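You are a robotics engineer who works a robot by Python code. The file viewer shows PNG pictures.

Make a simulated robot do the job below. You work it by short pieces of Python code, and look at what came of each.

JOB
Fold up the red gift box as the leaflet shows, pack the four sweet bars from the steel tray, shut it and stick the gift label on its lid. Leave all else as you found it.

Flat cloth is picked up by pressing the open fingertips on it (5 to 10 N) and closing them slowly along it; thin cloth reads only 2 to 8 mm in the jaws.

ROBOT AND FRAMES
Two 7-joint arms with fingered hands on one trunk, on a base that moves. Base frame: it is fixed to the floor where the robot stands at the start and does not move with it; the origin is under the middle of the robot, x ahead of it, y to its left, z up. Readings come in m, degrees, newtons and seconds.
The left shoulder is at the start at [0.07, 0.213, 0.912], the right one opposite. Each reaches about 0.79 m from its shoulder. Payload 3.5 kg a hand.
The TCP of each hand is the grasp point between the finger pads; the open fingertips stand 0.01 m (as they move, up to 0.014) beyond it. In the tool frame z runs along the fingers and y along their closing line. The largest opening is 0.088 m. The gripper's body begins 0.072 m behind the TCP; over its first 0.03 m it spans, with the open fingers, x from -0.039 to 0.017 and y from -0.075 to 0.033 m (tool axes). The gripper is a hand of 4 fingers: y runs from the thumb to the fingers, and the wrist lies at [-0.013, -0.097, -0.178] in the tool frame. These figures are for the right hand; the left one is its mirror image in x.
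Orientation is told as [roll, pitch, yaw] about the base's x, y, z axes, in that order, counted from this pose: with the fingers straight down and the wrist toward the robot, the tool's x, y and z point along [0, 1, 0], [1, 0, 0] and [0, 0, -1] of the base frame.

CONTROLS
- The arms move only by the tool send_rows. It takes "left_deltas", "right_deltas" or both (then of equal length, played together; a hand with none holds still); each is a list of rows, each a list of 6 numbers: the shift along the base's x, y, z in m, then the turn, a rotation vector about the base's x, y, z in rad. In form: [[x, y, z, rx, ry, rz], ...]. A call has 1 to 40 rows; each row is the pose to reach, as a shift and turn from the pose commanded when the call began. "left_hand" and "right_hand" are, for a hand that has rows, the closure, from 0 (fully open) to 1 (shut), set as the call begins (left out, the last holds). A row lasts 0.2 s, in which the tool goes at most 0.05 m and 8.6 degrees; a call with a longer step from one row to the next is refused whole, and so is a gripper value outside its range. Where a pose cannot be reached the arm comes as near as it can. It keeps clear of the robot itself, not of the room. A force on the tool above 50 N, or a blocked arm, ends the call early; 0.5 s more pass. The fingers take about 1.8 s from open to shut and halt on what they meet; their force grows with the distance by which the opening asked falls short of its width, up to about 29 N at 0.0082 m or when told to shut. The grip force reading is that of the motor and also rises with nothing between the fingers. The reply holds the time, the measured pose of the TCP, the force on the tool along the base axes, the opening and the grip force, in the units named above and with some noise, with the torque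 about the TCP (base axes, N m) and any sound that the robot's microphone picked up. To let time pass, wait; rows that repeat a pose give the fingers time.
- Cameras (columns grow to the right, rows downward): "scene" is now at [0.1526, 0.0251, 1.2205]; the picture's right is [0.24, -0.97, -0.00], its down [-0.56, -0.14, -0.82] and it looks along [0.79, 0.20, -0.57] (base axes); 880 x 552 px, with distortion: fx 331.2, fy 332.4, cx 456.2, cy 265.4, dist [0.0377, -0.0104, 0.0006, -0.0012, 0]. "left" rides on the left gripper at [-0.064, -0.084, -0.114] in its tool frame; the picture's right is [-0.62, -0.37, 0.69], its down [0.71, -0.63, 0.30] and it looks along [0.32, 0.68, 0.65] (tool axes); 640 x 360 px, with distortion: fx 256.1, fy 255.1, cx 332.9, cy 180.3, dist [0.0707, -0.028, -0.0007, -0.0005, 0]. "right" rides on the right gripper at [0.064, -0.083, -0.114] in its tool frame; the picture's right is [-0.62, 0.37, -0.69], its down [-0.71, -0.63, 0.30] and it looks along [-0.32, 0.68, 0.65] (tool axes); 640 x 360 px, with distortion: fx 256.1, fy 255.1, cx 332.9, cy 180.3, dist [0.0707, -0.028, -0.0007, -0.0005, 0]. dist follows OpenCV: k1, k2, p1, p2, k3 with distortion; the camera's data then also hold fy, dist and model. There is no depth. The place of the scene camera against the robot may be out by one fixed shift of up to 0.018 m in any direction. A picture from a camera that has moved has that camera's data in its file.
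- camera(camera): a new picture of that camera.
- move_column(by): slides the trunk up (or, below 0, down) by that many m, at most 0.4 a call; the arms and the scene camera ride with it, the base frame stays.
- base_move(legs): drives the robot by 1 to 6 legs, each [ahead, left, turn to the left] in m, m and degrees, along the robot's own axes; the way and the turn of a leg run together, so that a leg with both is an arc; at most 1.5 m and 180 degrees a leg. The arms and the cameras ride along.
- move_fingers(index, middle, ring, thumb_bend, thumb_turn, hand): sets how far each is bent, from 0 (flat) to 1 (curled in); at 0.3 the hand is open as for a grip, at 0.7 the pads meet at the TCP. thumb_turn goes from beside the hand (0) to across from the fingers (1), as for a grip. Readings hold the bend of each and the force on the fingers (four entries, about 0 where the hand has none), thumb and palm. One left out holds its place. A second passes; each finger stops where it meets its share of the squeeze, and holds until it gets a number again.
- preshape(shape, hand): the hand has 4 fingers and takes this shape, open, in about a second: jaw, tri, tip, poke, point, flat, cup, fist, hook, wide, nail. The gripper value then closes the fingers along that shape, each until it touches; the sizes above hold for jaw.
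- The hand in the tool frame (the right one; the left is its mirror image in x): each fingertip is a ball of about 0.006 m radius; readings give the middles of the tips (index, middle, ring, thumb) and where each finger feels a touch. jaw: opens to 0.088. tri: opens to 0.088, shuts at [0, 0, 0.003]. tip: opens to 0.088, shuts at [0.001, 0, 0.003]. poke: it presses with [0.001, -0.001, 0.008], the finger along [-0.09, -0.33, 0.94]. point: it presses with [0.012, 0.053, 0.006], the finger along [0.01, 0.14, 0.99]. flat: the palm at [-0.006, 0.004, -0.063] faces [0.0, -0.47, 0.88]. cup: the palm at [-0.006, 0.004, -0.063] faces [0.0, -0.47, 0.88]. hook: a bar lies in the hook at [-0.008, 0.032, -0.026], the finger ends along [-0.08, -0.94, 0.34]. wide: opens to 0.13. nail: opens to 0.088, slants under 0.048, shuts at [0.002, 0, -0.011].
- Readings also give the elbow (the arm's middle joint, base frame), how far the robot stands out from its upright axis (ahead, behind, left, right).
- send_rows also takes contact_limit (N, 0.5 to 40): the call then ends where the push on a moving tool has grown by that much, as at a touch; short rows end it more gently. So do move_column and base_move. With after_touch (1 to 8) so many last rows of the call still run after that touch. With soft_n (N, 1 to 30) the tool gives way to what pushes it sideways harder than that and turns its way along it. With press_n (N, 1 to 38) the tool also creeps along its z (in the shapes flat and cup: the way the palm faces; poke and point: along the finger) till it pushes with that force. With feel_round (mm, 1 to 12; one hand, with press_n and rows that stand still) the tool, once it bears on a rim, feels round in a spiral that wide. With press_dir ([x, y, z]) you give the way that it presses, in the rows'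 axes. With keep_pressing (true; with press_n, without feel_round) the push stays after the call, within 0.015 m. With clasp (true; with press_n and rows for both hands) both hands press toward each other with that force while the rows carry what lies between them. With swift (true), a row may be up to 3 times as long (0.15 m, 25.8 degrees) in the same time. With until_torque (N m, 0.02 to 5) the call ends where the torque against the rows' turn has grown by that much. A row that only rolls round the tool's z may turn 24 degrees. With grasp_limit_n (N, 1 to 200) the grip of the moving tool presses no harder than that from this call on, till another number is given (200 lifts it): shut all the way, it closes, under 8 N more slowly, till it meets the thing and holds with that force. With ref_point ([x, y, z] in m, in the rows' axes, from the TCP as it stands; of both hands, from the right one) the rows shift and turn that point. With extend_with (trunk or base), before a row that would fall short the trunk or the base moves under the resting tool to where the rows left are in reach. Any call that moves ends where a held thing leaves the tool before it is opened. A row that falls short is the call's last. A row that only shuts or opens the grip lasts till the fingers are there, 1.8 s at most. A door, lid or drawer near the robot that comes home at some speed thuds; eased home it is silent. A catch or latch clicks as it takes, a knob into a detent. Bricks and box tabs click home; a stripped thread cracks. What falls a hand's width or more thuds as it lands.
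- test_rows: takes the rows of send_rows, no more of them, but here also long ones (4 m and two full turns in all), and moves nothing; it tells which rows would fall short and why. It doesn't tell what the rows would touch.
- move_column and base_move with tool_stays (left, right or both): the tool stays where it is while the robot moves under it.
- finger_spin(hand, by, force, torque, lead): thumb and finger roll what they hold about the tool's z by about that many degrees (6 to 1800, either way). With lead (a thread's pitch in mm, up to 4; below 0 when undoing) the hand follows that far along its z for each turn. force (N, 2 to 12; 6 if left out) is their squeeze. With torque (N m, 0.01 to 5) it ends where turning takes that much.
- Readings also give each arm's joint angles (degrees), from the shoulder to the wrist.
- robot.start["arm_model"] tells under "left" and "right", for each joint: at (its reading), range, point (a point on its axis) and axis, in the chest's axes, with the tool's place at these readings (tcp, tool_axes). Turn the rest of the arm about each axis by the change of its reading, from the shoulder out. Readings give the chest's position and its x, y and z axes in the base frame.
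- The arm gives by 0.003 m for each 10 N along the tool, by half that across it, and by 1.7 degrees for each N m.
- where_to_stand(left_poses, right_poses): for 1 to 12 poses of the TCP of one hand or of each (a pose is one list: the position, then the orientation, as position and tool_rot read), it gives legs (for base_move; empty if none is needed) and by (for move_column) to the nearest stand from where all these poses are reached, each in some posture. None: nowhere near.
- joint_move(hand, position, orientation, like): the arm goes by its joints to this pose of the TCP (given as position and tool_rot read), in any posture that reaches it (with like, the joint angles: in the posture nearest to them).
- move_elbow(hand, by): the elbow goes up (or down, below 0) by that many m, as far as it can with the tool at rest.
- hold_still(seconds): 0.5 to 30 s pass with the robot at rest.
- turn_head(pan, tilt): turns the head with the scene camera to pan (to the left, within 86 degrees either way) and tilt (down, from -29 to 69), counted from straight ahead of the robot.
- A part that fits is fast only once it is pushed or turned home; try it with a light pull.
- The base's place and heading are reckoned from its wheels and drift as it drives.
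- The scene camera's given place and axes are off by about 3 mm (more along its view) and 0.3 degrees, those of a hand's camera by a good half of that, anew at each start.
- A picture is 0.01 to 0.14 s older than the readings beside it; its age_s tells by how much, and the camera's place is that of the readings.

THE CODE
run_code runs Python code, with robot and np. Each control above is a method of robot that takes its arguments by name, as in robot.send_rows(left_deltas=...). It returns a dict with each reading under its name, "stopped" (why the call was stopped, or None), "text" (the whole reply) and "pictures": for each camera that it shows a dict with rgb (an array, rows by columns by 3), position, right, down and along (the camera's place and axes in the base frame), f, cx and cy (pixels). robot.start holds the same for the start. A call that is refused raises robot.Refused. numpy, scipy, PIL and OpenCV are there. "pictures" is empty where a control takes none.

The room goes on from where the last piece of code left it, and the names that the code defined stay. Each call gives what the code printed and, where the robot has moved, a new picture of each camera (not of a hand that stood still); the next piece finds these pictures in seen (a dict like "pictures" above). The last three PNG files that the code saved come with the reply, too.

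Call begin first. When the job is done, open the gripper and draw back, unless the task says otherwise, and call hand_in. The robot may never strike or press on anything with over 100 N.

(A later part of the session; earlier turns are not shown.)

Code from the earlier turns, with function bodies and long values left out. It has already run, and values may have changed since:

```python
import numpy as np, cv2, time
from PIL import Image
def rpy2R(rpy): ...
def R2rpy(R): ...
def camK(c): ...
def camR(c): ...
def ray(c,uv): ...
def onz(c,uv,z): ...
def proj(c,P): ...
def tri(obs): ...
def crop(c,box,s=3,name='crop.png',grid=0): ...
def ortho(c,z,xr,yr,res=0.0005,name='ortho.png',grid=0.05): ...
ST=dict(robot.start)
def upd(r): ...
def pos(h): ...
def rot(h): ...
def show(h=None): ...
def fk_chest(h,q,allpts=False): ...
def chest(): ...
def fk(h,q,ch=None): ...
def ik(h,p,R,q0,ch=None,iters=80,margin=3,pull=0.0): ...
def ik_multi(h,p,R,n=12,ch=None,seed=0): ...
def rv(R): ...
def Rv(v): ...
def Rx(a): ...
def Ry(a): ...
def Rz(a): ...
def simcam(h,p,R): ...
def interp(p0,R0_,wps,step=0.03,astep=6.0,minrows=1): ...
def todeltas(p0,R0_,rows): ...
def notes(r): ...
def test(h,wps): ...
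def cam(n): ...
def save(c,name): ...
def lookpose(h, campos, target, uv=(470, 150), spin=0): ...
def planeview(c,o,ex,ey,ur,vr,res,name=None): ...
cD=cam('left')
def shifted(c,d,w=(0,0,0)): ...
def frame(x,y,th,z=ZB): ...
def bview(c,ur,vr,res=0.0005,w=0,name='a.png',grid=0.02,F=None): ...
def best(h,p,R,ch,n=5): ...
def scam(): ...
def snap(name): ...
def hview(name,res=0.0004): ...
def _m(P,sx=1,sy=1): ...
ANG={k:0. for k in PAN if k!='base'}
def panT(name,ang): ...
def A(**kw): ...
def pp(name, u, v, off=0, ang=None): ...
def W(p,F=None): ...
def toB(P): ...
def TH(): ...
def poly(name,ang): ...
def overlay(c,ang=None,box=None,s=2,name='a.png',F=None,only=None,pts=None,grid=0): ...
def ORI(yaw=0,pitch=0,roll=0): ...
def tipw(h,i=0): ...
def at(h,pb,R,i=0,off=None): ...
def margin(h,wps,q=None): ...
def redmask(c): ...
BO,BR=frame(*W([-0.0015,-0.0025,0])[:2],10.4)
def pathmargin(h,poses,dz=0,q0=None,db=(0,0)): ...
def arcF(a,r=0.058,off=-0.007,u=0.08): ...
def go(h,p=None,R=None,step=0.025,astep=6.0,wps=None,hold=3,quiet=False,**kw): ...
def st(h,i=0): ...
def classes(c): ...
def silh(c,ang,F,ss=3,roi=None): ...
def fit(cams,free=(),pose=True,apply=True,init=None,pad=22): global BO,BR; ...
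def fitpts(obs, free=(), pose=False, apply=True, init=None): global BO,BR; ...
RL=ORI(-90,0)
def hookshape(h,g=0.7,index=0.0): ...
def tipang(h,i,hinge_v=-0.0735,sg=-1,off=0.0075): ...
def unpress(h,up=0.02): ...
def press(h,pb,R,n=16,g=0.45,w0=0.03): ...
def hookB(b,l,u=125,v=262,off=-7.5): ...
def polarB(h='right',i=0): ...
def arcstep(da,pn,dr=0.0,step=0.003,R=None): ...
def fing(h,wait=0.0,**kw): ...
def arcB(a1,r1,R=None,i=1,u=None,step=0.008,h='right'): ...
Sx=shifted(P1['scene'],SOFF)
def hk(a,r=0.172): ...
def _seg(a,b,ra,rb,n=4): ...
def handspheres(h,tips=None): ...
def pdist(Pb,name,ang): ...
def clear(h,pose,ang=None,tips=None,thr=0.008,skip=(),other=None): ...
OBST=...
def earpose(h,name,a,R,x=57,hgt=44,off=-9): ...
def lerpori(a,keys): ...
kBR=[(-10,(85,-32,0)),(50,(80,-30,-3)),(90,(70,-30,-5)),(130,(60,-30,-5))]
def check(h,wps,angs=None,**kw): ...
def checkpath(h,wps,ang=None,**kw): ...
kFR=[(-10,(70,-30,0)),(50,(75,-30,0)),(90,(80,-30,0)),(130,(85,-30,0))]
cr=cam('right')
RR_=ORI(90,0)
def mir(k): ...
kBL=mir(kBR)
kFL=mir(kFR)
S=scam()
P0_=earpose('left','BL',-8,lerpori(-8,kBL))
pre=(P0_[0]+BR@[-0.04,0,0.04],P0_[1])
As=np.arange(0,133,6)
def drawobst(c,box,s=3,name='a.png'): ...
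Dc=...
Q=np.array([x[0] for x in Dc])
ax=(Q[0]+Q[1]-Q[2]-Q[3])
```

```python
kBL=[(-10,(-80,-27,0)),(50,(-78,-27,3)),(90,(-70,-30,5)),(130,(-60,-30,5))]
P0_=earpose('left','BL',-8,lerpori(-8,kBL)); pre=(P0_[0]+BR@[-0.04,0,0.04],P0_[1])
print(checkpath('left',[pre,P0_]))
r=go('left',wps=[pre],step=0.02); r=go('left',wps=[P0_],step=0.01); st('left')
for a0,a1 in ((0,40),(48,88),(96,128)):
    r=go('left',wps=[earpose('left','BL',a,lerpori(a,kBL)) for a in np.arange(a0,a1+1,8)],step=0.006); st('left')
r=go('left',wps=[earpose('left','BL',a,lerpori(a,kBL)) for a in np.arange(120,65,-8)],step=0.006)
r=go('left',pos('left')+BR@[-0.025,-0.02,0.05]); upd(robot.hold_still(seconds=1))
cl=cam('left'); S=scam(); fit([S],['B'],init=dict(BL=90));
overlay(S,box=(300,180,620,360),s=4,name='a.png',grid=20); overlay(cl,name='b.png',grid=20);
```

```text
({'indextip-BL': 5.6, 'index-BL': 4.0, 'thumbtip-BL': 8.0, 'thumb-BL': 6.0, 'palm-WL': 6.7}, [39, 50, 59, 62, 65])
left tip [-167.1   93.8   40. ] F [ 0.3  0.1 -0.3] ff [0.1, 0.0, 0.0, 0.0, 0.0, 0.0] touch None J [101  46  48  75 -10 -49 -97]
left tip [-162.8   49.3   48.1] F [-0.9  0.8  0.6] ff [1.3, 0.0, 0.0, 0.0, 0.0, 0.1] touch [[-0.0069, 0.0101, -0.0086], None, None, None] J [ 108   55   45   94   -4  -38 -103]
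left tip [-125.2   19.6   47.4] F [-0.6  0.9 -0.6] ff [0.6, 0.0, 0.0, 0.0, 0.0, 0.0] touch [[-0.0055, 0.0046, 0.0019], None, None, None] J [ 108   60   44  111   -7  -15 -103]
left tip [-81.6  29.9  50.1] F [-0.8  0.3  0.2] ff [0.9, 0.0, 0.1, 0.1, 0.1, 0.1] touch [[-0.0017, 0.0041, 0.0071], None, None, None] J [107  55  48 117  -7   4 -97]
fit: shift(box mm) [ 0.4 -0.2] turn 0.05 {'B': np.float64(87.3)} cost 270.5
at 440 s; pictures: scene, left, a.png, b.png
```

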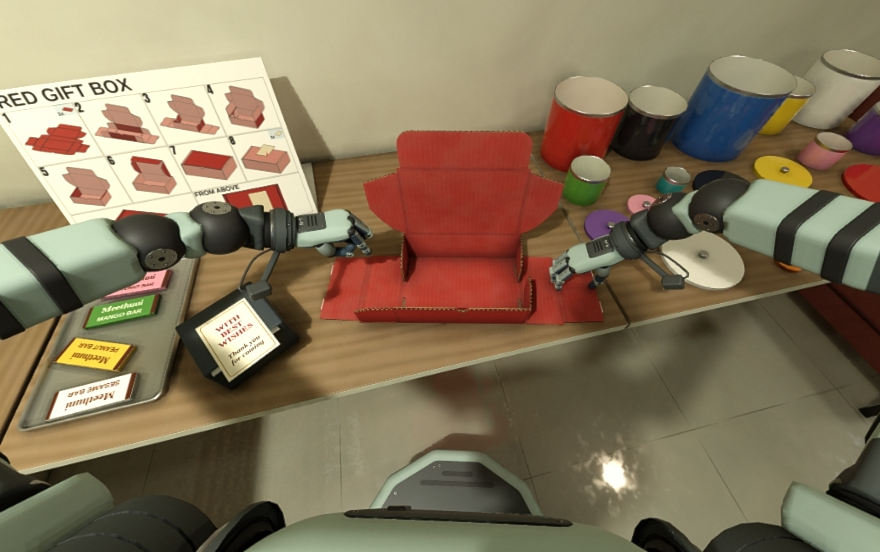

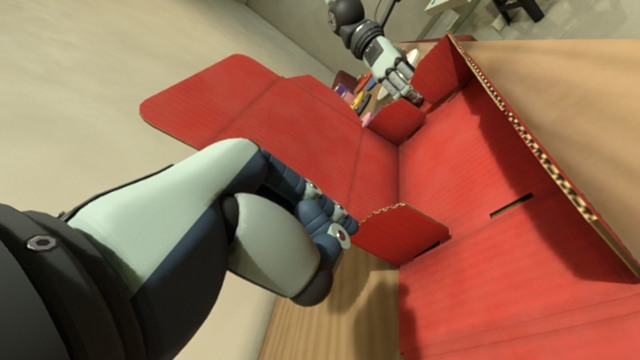

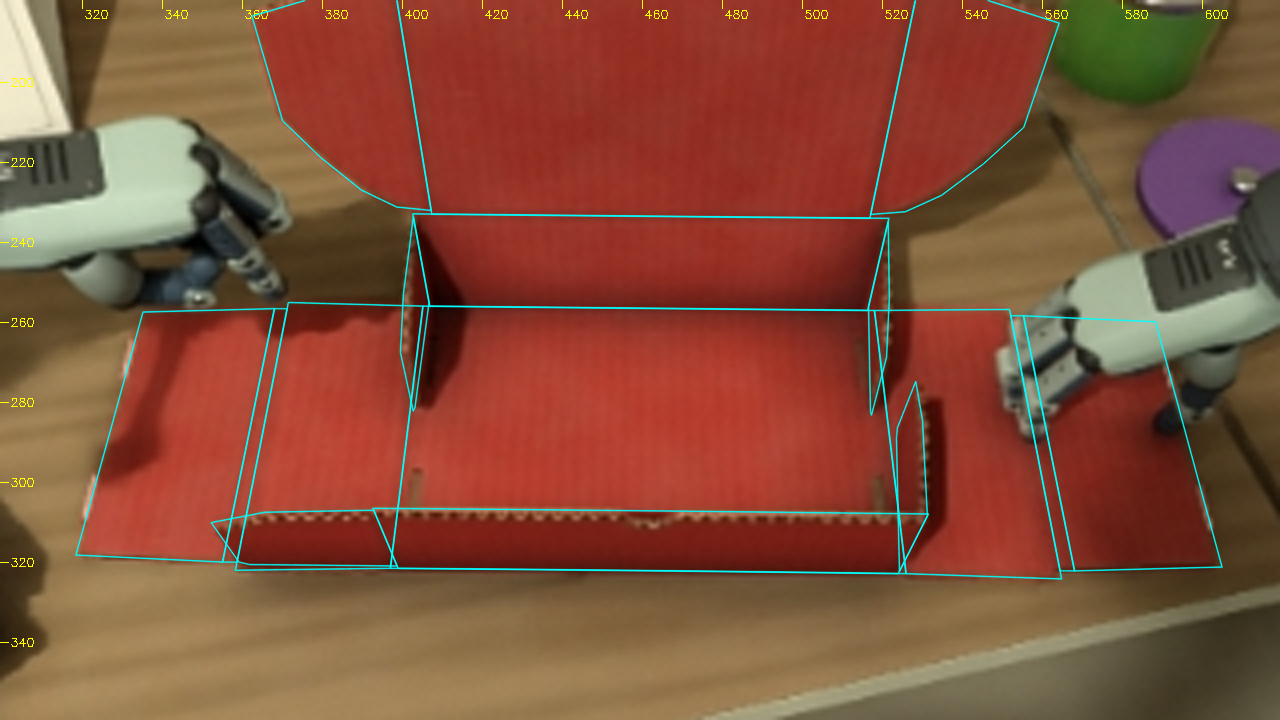

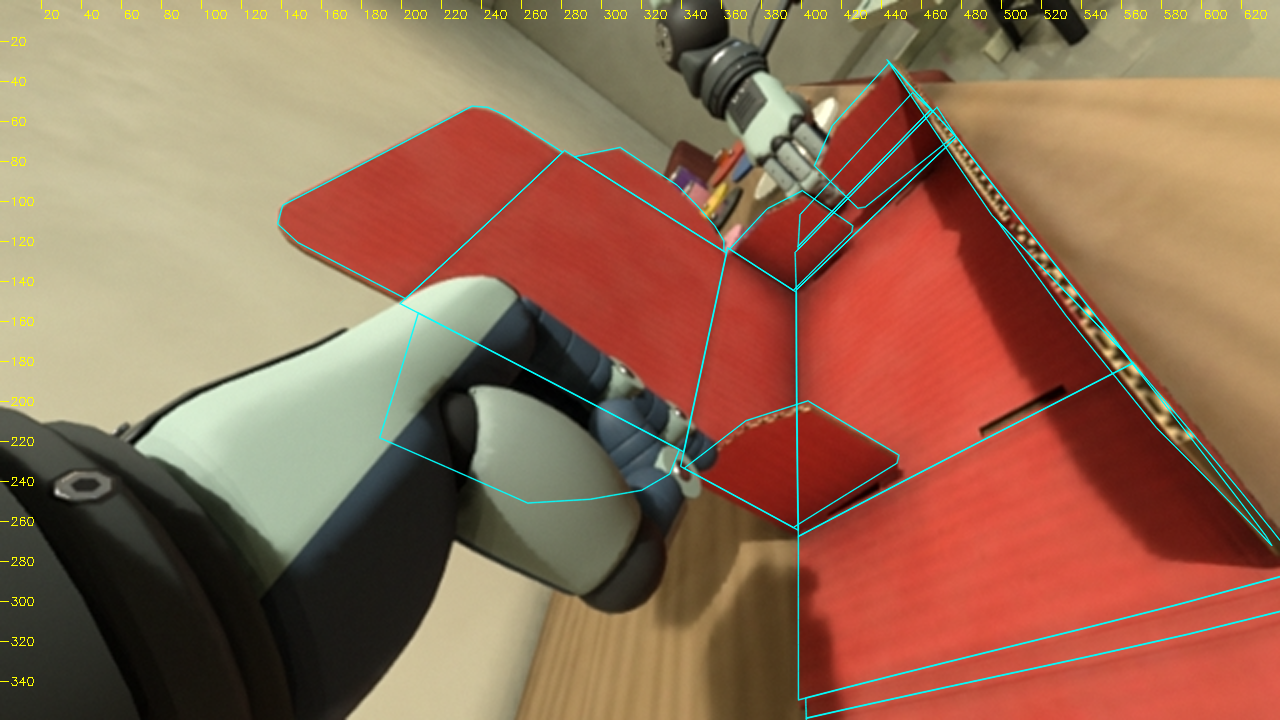

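```python
ANG.update(BL=92,F=84)
kFL=[(-10,(-65,-22,0)),(50,(-72,-25,0)),(90,(-80,-28,0)),(130,(-85,-30,0))]
P0_=earpose('left','FL',-8,lerpori(-8,kFL)); pre=(P0_[0]+BR@[0.0,0,0.045],P0_[1])
print(checkpath('left',[pre,P0_]))
r=go('left',wps=[pre],step=0.02); r=go('left',wps=[P0_],step=0.01); st('left')
for a0,a1 in ((0,40),(48,88),(99,131)):
    r=go('left',wps=[earpose('left','FL',a,lerpori(a,kFL)) for a in np.arange(a0,a1+1,8)],step=0.006); st('left')
r=go('left',wps=[earpose('left','FL',a,lerpori(a,kFL)) for a in np.arange(120,65,-8)],step=0.006)
r=go('left',pos('left')+BR@[-0.04,0.0,0.06]); upd(robot.hold_still(seconds=1))
cl=cam('left'); S=scam(); fit([S],['B'],init=dict(FL=90));
overlay(S,box=(300,180,620,360),s=4,name='a.png',grid=20); overlay(cl,name='b.png',grid=20);
```

```text
({'indextip-FL': 6.1, 'index-FL': 6.9, 'middle-FL': 7.7}, [23, 15, 8, 9, 10])
left tip [-170.5  -94.3   44.5] F [-0.2 -0.6 -0.1] ff [0.0, 0.1, 0.0, 0.0, 0.1, 0.0] touch None J [ 131   85   33  134   20  -10 -107]
left tip [-160.4  -48.7   45.9] F [-0.  -0.7  0. ] ff [1.0, 0.0, 0.0, 0.1, 0.0, 0.0] touch [[0.0017, 0.0063, 0.0027], None, None, None] J [ 122   72   37  122    8  -20 -106]
left tip [-124.8  -21.1   50.7] F [-0.8  0.1 -0.3] ff [0.6, 0.1, 0.0, 0.0, 0.1, 0.0] touch [[-0.0049, 0.0098, 0.0044], None, None, None] J [ 114   60   41  112   -2  -28 -104]
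left tip [-90.9 -32.3  46.3] F [-0.7  0.8  0.8] ff [0.7, 0.1, 0.1, 0.0, 0.0, 0.0] touch [[-0.007, 0.0074, -0.0099], None, None, None] J [ 109   54   44  111   -6  -28 -103]
fit: shift(box mm) [-0.1  0.7] turn -0.14 {'B': np.float64(87.3)} cost 261.0
at 459 s; pictures: scene, left, a.png, b.png
```

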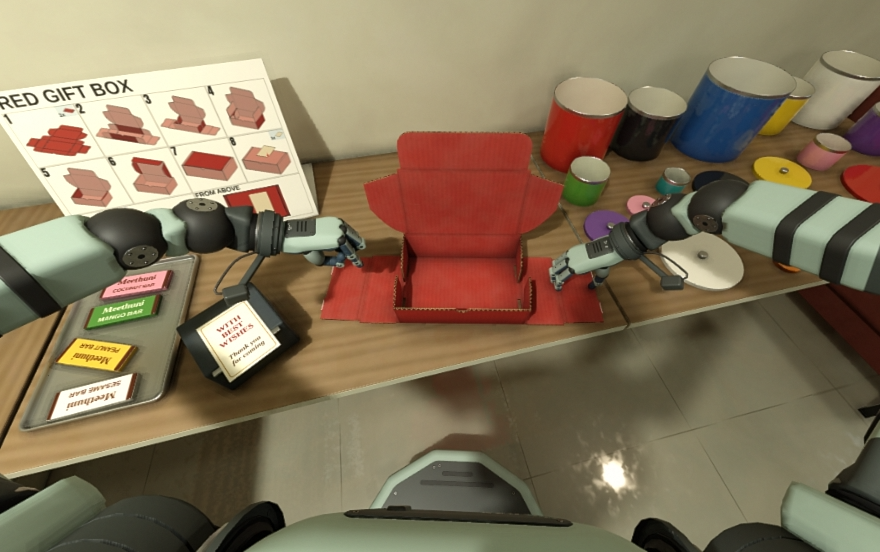

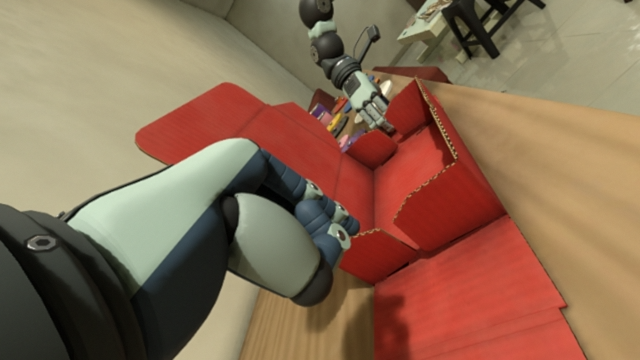

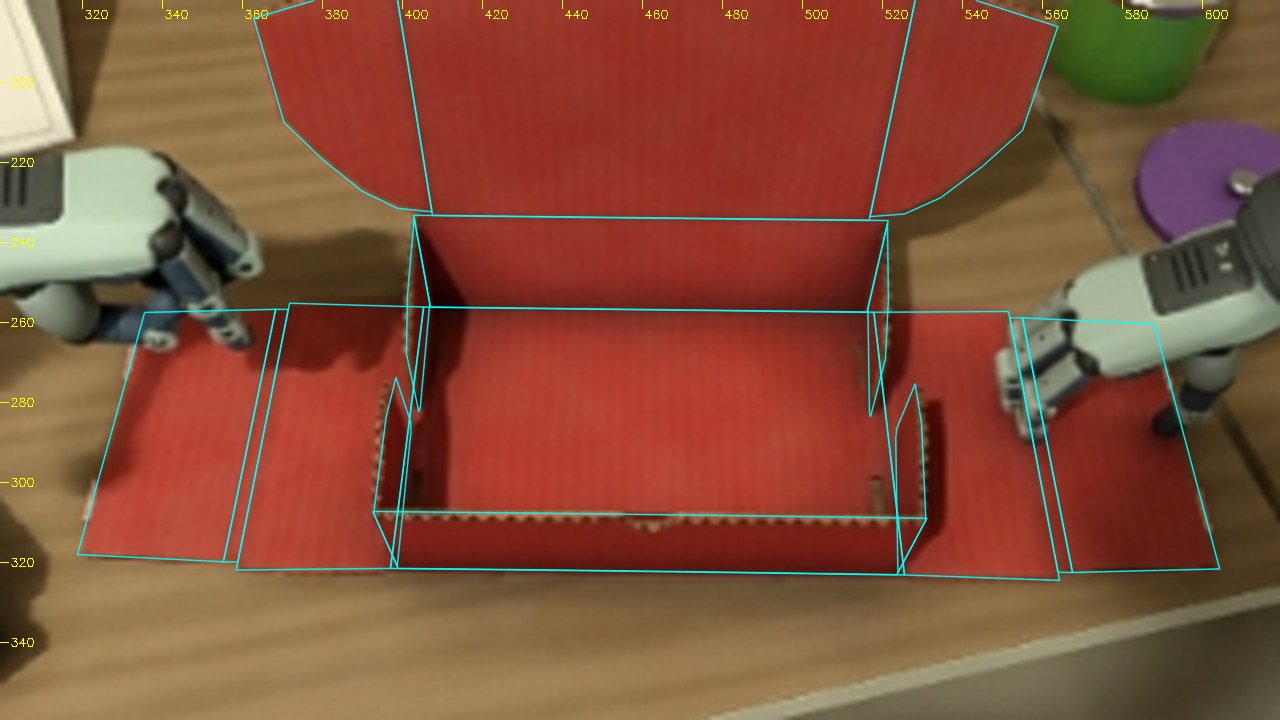

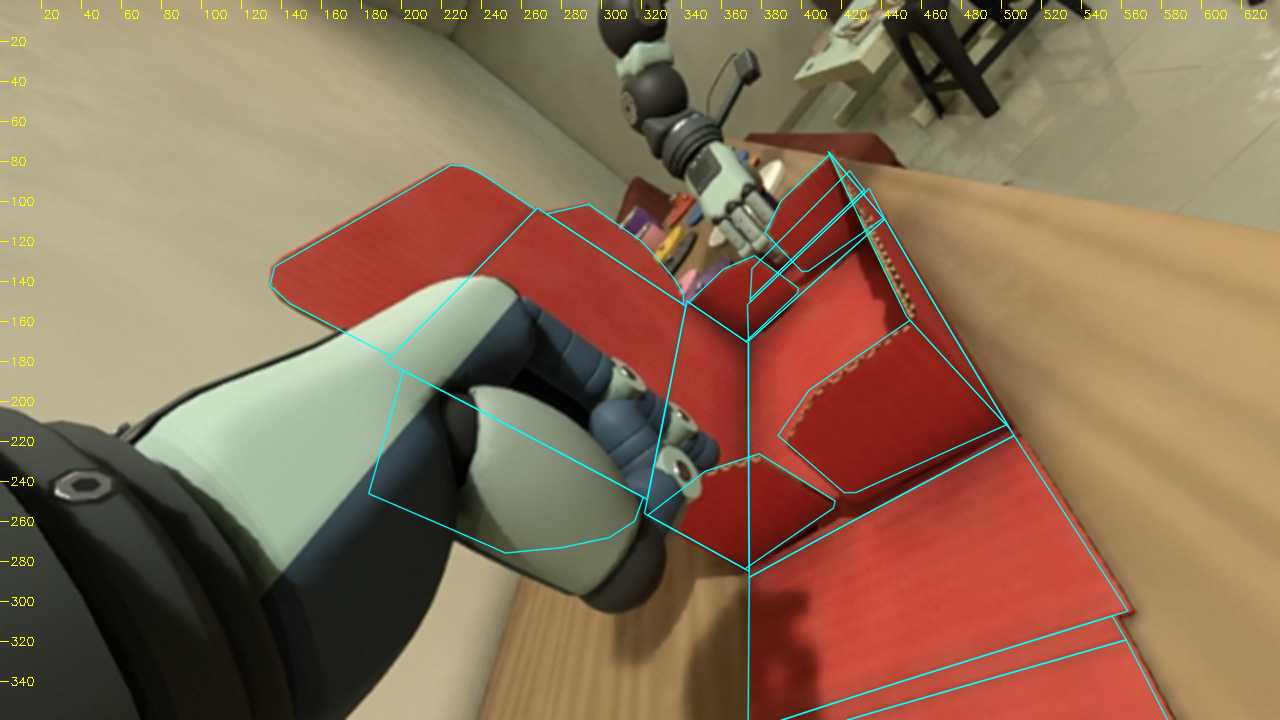

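```python
ANG.update(FL=88,F=83.5)
upd(robot.preshape(shape='jaw',hand='left'))
wps=[(W([-0.15,-0.005,0.11]),RL),(W([-0.045,-0.005,0.10]),RL),(W([-0.045,-0.005,0.02]),RL)]
go('left',left_hand=0.45); print(checkpath('left',wps))
r=go('left',wps=wps[:2]); press('left',[-0.045,-0.005],RL,14,w0=0.03)
unpress('right',0.04)
hookshape('right',0.7,0.0)
RS=ORI(90,0)
r=go('right',*at('right',[0.272,0.0,0.02],RS,3)); st('right',3)
cr=cam('right'); S=scam(); fit([S],['B'],apply=False); overlay(cr,name='b.png',pts=[tipw('right',3)]);
print(clear('right',(pos('right'),rot('right')),thr=0.03))
```

```text
({}, [33, 36, 38, 40, 41, 42, 42, 43])
left tip [-13.8  -7.3   6.2] F [-2.4  0.2 13.9] ff [7.9, 2.3, 0.0, 0.1, 3.8, 0.0] touch [[-0.0071, 0.0314, 0.0102], [0.0074, 0.0292, 0.0097], None, [-0.0024, -0.0345, 0.0096]] J [114  27  46 101  15 -22 -94]
right ['stopped in row 1 (left hand): the held thing left the tool; the commanded pose is now the measured one']
right [[0.0098, 0.0802, -0.0183], [-0.0072, -0.0025, -0.039], [-0.0204, -0.0058, -0.046], [0.0009, -0.0221, -0.0118]] [0.02, 0.93, 0.95, 0.42, 1.0]
right tip [271.5   0.8  19.3] F [ 0.3  0.3 -0.5] ff [0.0, 0.0, 0.1, 0.0, 0.0, 0.0] touch None J [ 117   49   40   90   31  -44 -127]
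fit: shift(box mm) [-0.1 -0.8] turn 0.12 {'B': np.float64(87.1)} cost 337.3
{'indextip-SR': 22.8, 'indextip-RR': 27.7, 'middle-IR': 27.6, 'ring-IR': 28.5, 'thumb-IR': 29.1, 'thumbtip-IR': 16.3, 'thumbtip-table': 15.8, 'indextip-table': 25.8, 'thumb-table': 18.1}
at 476 s; pictures: scene, right, left, b.png
```

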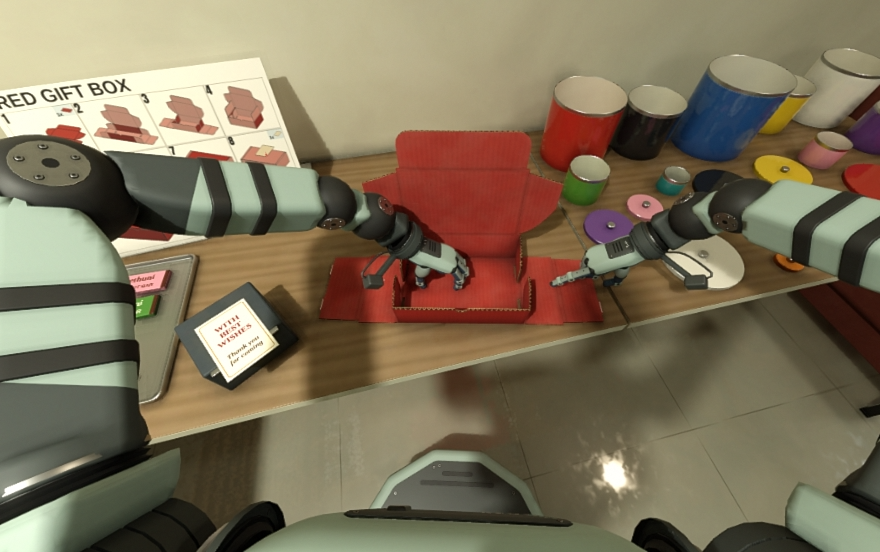

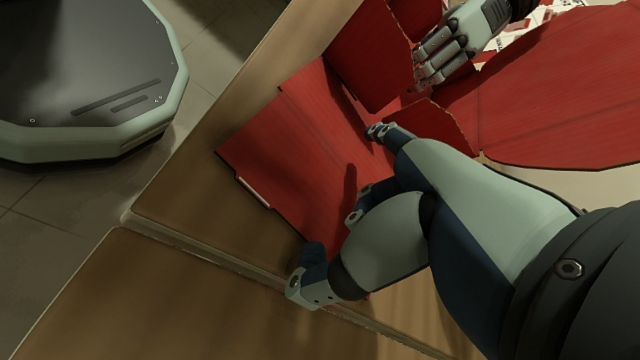

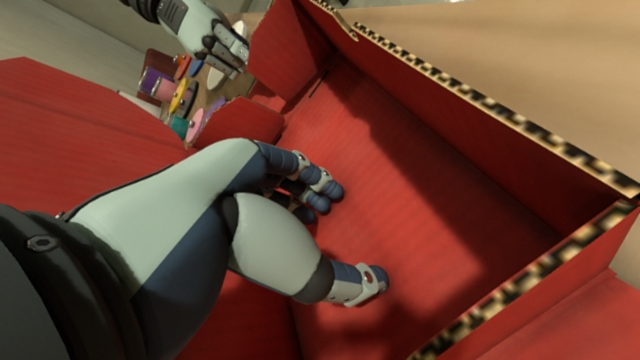

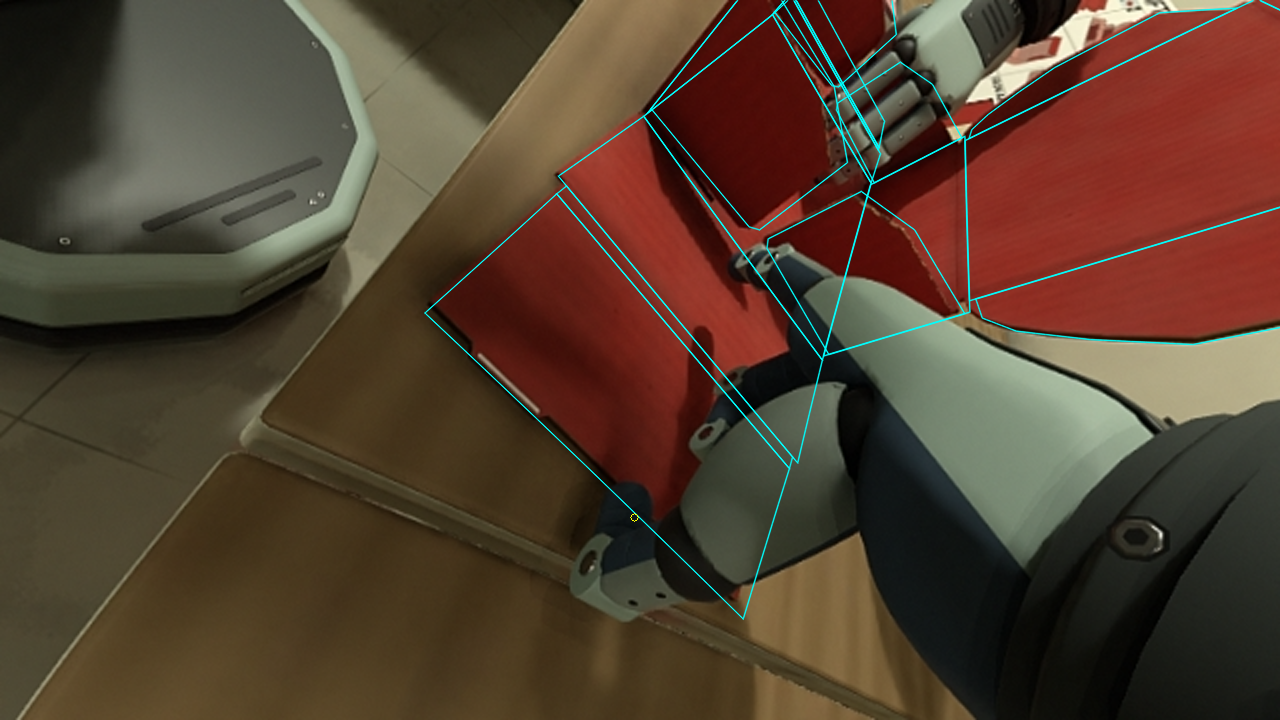

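```python
st('left'); r=go('left',hold=3,press_n=15,keep_pressing=True); st('left')
r=go('right',*at('right',[0.270,0.0,0.006],RS,3),step=0.006)
r=go('right',hold=6,press_n=2.5,press_dir=[0,0,-1]); st('right',3)
for k in range(5):
    r=go('right',pos('right')+BR@[-0.003,0,0],step=0.0015,hold=2,press_n=2.5,press_dir=[0,0,-1]); st('right',3)
    if (np.array(ST['right_ft_force'])@BR)[0]>4.2: break
cr=cam('right'); crop(cr,(220,160,420,360),5,'a.png'); print(ST['right_fingertips'])
```

```text
left tip [-11.3  -5.5   6.8] F [-0.6 -0.7 13.5] ff [0.0, 10.1, 0.1, 0.0, 3.2, 0.0] touch [None, [0.0068, 0.0314, 0.01], None, [-0.0025, -0.0371, 0.0103]] J [115  27  45 101  15 -22 -94]
left tip [-11.3  -5.8   7.2] F [-1.1 -0.1 16.2] ff [0.0, 10.1, 0.1, 0.0, 6.2, 0.0] touch [None, [0.0065, 0.0311, 0.0103], None, [-0.0036, -0.0364, 0.0098]] J [115  27  45 101  15 -22 -94]
right tip [271.6   0.1   2.9] F [ 0.5 -1.2  1.6] ff [0.0, 0.0, 0.0, 0.0, 1.8, 0.0] touch [None, None, None, [0.0018, -0.0229, -0.0044]] J [ 115   49   40   90   29  -43 -128]
right tip [269.4  -2.4   4.1] F [ 0.5 -0.1  1.1] ff [0.0, 0.0, 0.0, 0.0, 1.8, 0.0] touch [None, None, None, [0.0032, -0.0216, -0.0053]] J [ 115   49   40   90   29  -43 -127]
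right tip [264.4  -2.1   3.7] F [0.2 0.6 1.8] ff [0.1, 0.0, 0.0, 0.0, 1.9, 0.1] touch [None, None, None, [0.0027, -0.0229, -0.0041]] J [ 115   49   40   91   29  -42 -127]
right tip [263.4   0.6   3.7] F [0.4 1.7 4.4] ff [0.0, 0.1, 0.1, 0.0, 3.2, 0.0] touch [None, None, None, [0.0033, -0.0229, -0.0046]] J [ 115   48   40   91   29  -42 -127]
right tip [261.9  -1.    3.2] F [2.4 0.6 2.7] ff [0.1, 0.1, 0.0, 0.0, 4.4, 0.0] touch [None, None, None, [0.0013, -0.0202, -0.0057]] J [ 115   48   40   91   29  -42 -126]
right tip [261.6  -0.4   4.1] F [ 4.3 -0.2  3.3] ff [0.0, 0.0, 0.0, 0.0, 5.4, 0.0] touch [None, None, None, [-0.0008, -0.0208, -0.0056]] J [ 115   48   41   91   29  -42 -126]
[[0.0108, 0.0813, -0.0214], [-0.0072, -0.0025, -0.039], [-0.0204, -0.0058, -0.046], [0.0006, -0.0262, -0.0115]]
at 487 s; pictures: scene, right, a.png
```

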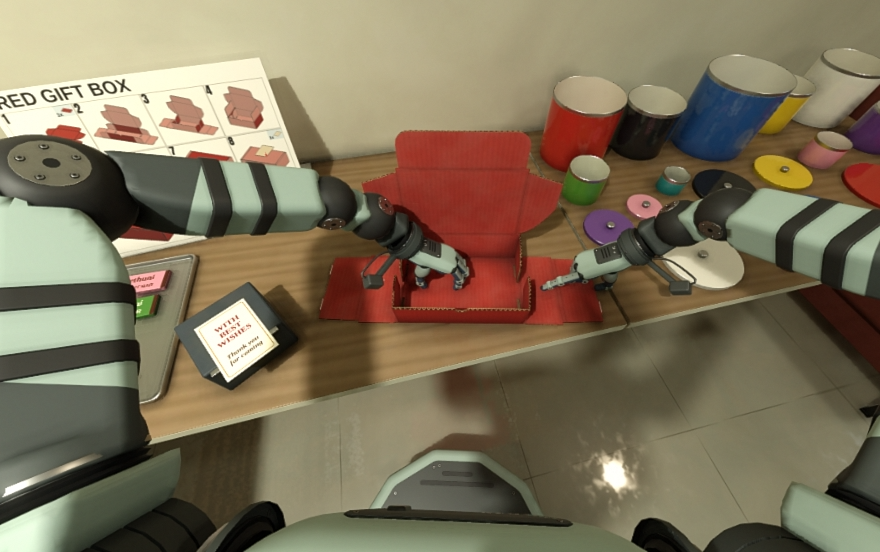

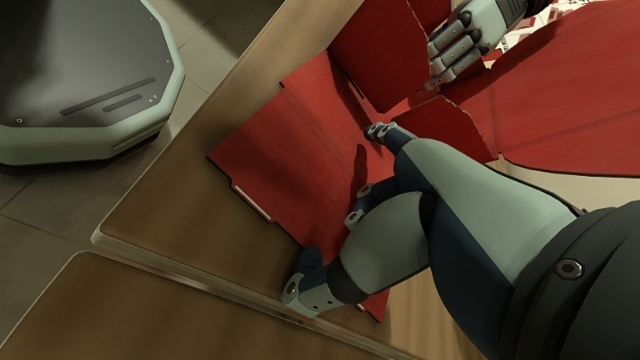

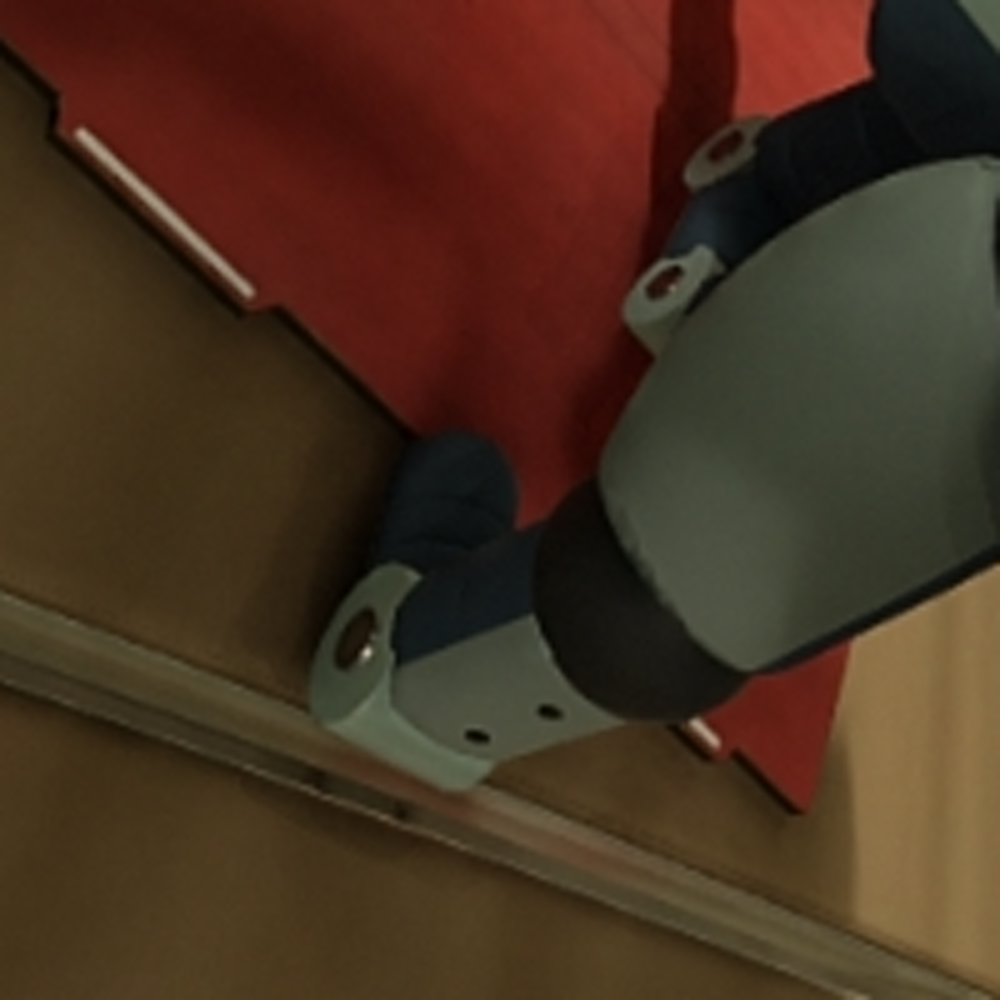

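```python
def polarS(h,i=3):
    s=1 if h=='right' else -1; t=toB(tipw(h,i)); d=s*t[0]-0.1165; return np.hypot(d,t[2]),np.degrees(np.arctan2(t[2],d))
def arcS(h,a1,pn=0,dr=0.0,R=None,i=3,step=0.003,r1=None,v=None):
    s=1 if h=='right' else -1
    r0,a0=polarS(h,i); t=toB(tipw(h,i)); r1=r0+dr if r1 is None else r1; am=np.radians((a0+a1)/2)
    n=max(1,int(abs(a1-a0)/3)); Ra=rot(h); w=rv((Ra if R is None else R)@Ra.T); wps=[]
    for k in range(1,n+1):
        f=k/n; a=np.radians(a0+(a1-a0)*f); r_=r0+(r1-r0)*f
        wps.append(at(h,[s*(0.1165+r_*np.cos(a)),t[1] if v is None else t[1]+(v-t[1])*f,r_*np.sin(a)],Rv(w*f)@Ra,i))
    kw=dict(press_n=pn,press_dir=list(BR@[-s*np.cos(am),0,-np.sin(am)])) if pn else {}
    r=go(h,wps=wps,step=step,astep=2.5,hold=2,**kw)
    r_,a=polarS(h,i); F=np.array(ST[h+'_ft_force'])@BR; a_=np.radians(a)
    print('r %.1f a %.1f Frad %.1f Ftan %.1f'%(r_*1000,a,F@[s*np.cos(a_),0,np.sin(a_)],F@[s*np.sin(a_),0,-np.cos(a_)]),ST[h+'_finger forces'],ST.get(h+'_touch') if h+'_touch' in ST['text'] else None,ST[h+'_fingertips'][i])
    return ST[h+'_finger forces'][4 if i==3 else i]
r=go('right',pos('right')+BR@[-0.003,0,0.009],step=0.002); st('right',3)
f=arcS('right',9,5,-0.0005,ORI(90,-12))
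if f>1: f=arcS('right',15,5,-0.0005,ORI(90,-18))
cr=cam('right'); crop(cr,(220,160,420,360),5,'a.png');
```

```text
right tip [260.9   0.1   9.6] F [6.8 0.3 0.6] ff [0.1, 0.0, 0.1, 0.0, 6.5, 0.0] touch [None, None, None, [-0.002, -0.0229, -0.0048]] J [ 116   48   41   92   29  -42 -125]
r 145.5 a 9.0 Frad 6.4 Ftan -0.8 [0.0, 0.0, 0.1, 0.0, 6.0, 0.0] [None, None, None, [-0.0031, -0.0233, -0.0039]] [0.0008, -0.0271, -0.0104]
r 146.4 a 15.7 Frad 5.2 Ftan 0.7 [0.1, 0.1, 0.1, 0.0, 4.8, 0.0] [None, None, None, [-0.0034, -0.0209, -0.0046]] [0.0007, -0.026, -0.0114]
at 493 s; pictures: scene, right, a.png
```

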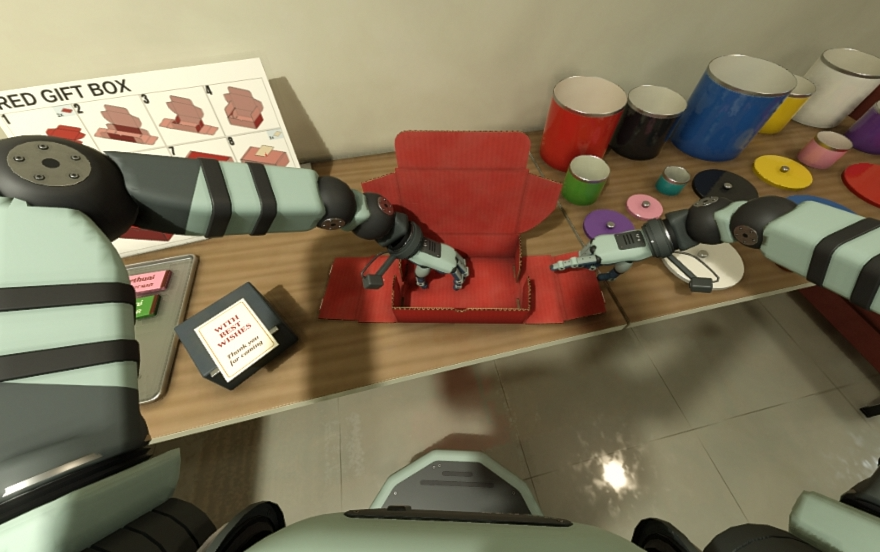

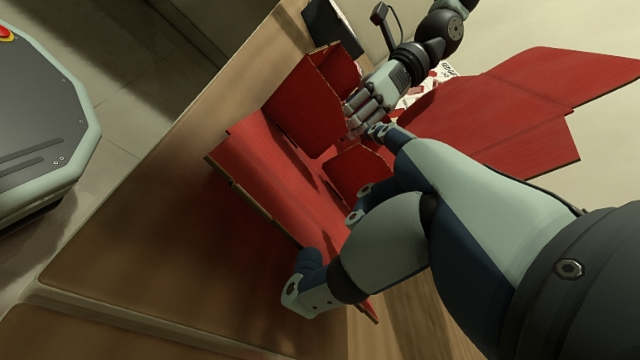

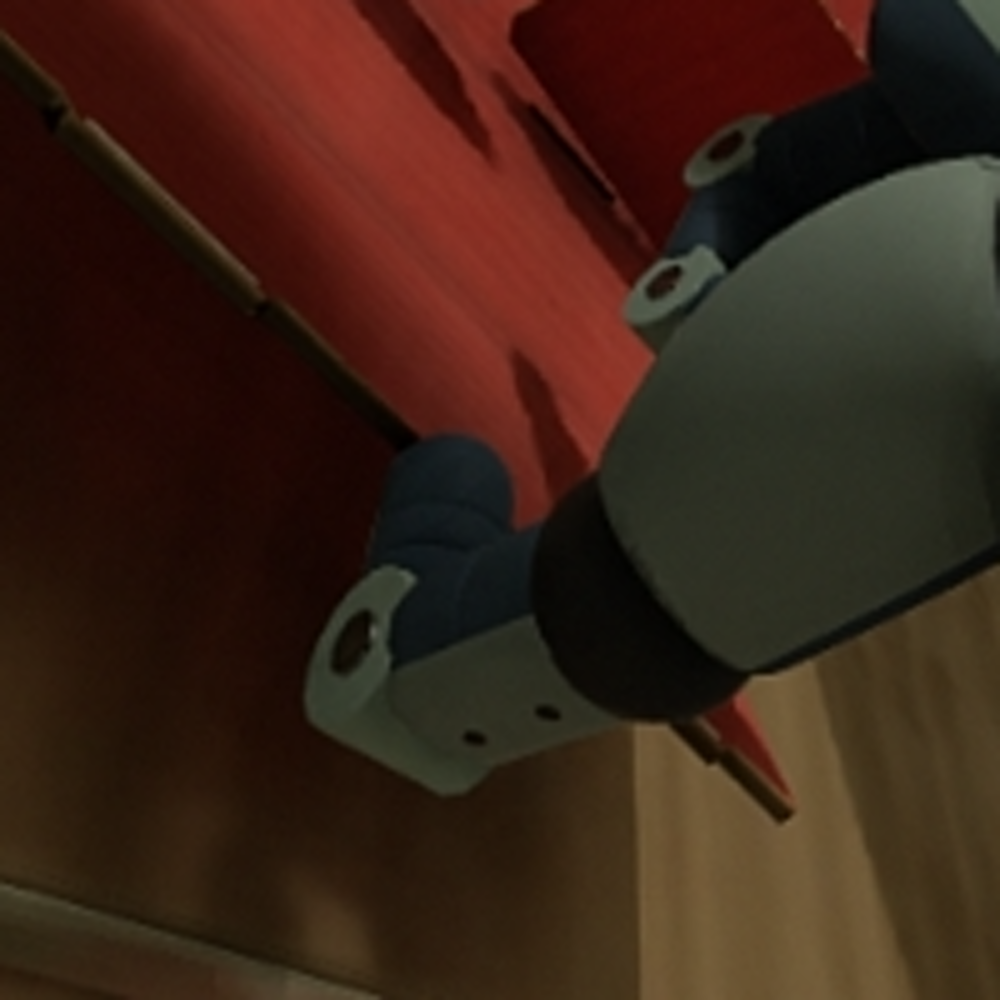

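```python
for a,pn,pt in ((23,4.8,-22),(31,4.5,-24),(40,4,-24),(50,3,-24)):
    f=arcS('right',a,pn,-0.0005,ORI(90,pt))
    if f<0.5: break
st('left')
cr=cam('right'); cl=cam('left'); S=scam(); overlay(cr,A(SR=45,RR=5,IR=5),name='a.png');
```

```text
r 136.2 a 24.9 Frad 0.7 Ftan 1.0 [0.0, 0.0, 0.0, 0.0, 0.0, 0.0] None [0.0013, -0.023, -0.0117]
left tip [-10.7  -6.1   7.5] F [ 1.3 -1.1 15. ] ff [1.5, 7.6, 0.1, 0.0, 6.5, 0.0] touch [[-0.0079, 0.0328, 0.0101], [0.0073, 0.0306, 0.0102], None, [-0.0025, -0.0341, 0.01]] J [115  27  45 101  15 -22 -94]
at 495 s; pictures: scene, right, a.png
```

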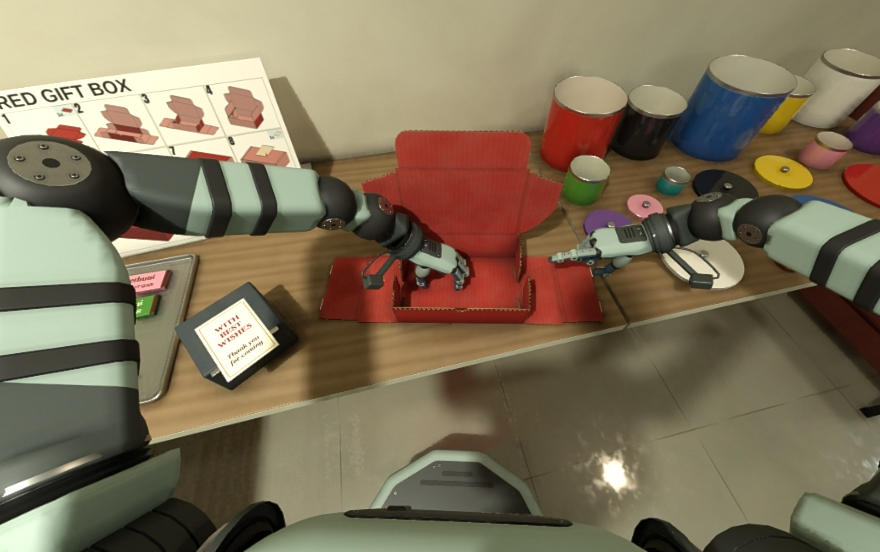

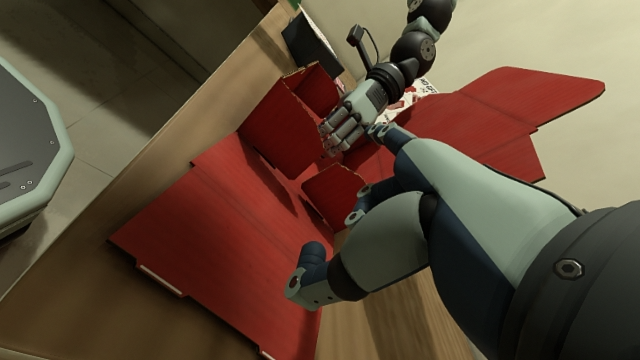

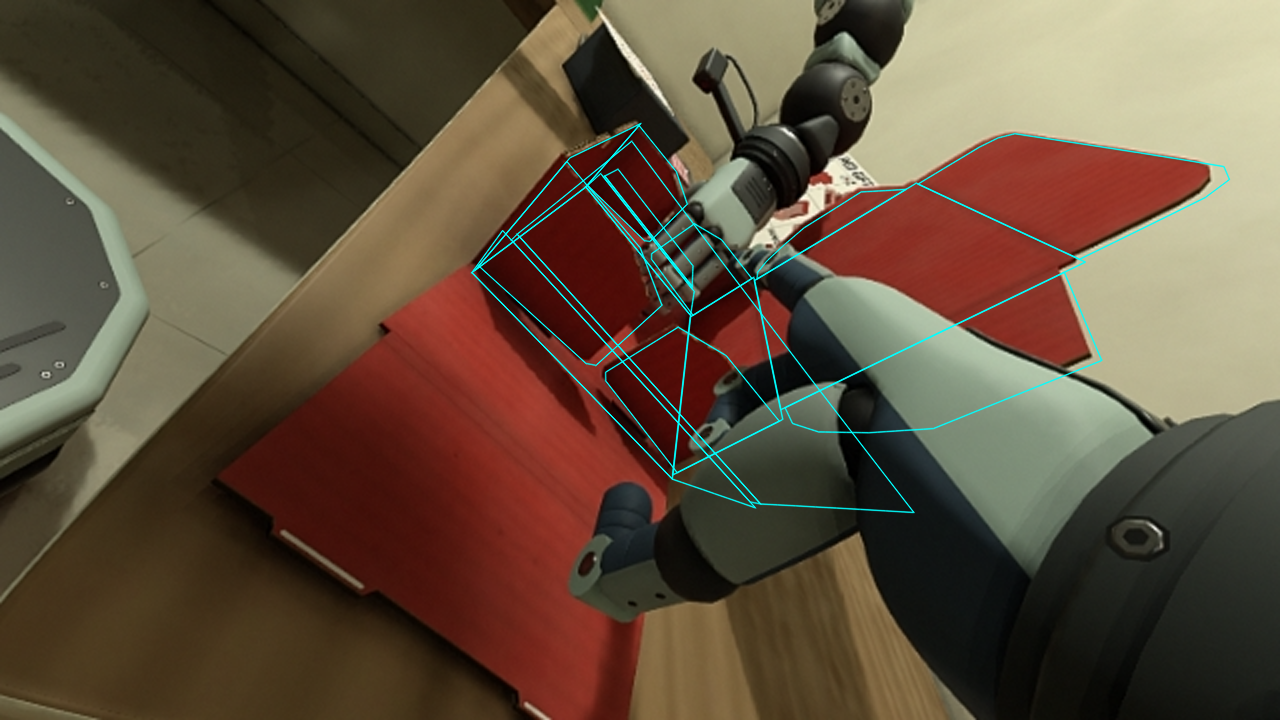

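```python
r=go('right',*at('right',[0.285,0.0,0.035],ORI(90,-20),3),step=0.01)
r=go('right',*at('right',[0.285,0.0,0.016],ORI(90,-20),3),step=0.01)
cr=cam('right'); overlay(cr,box=(60,80,400,360),s=3,name='a.png'); crop(cr,(60,80,400,360),3,'b.png');
```

```text
at 499 s; pictures: scene, right, a.png, b.png
```

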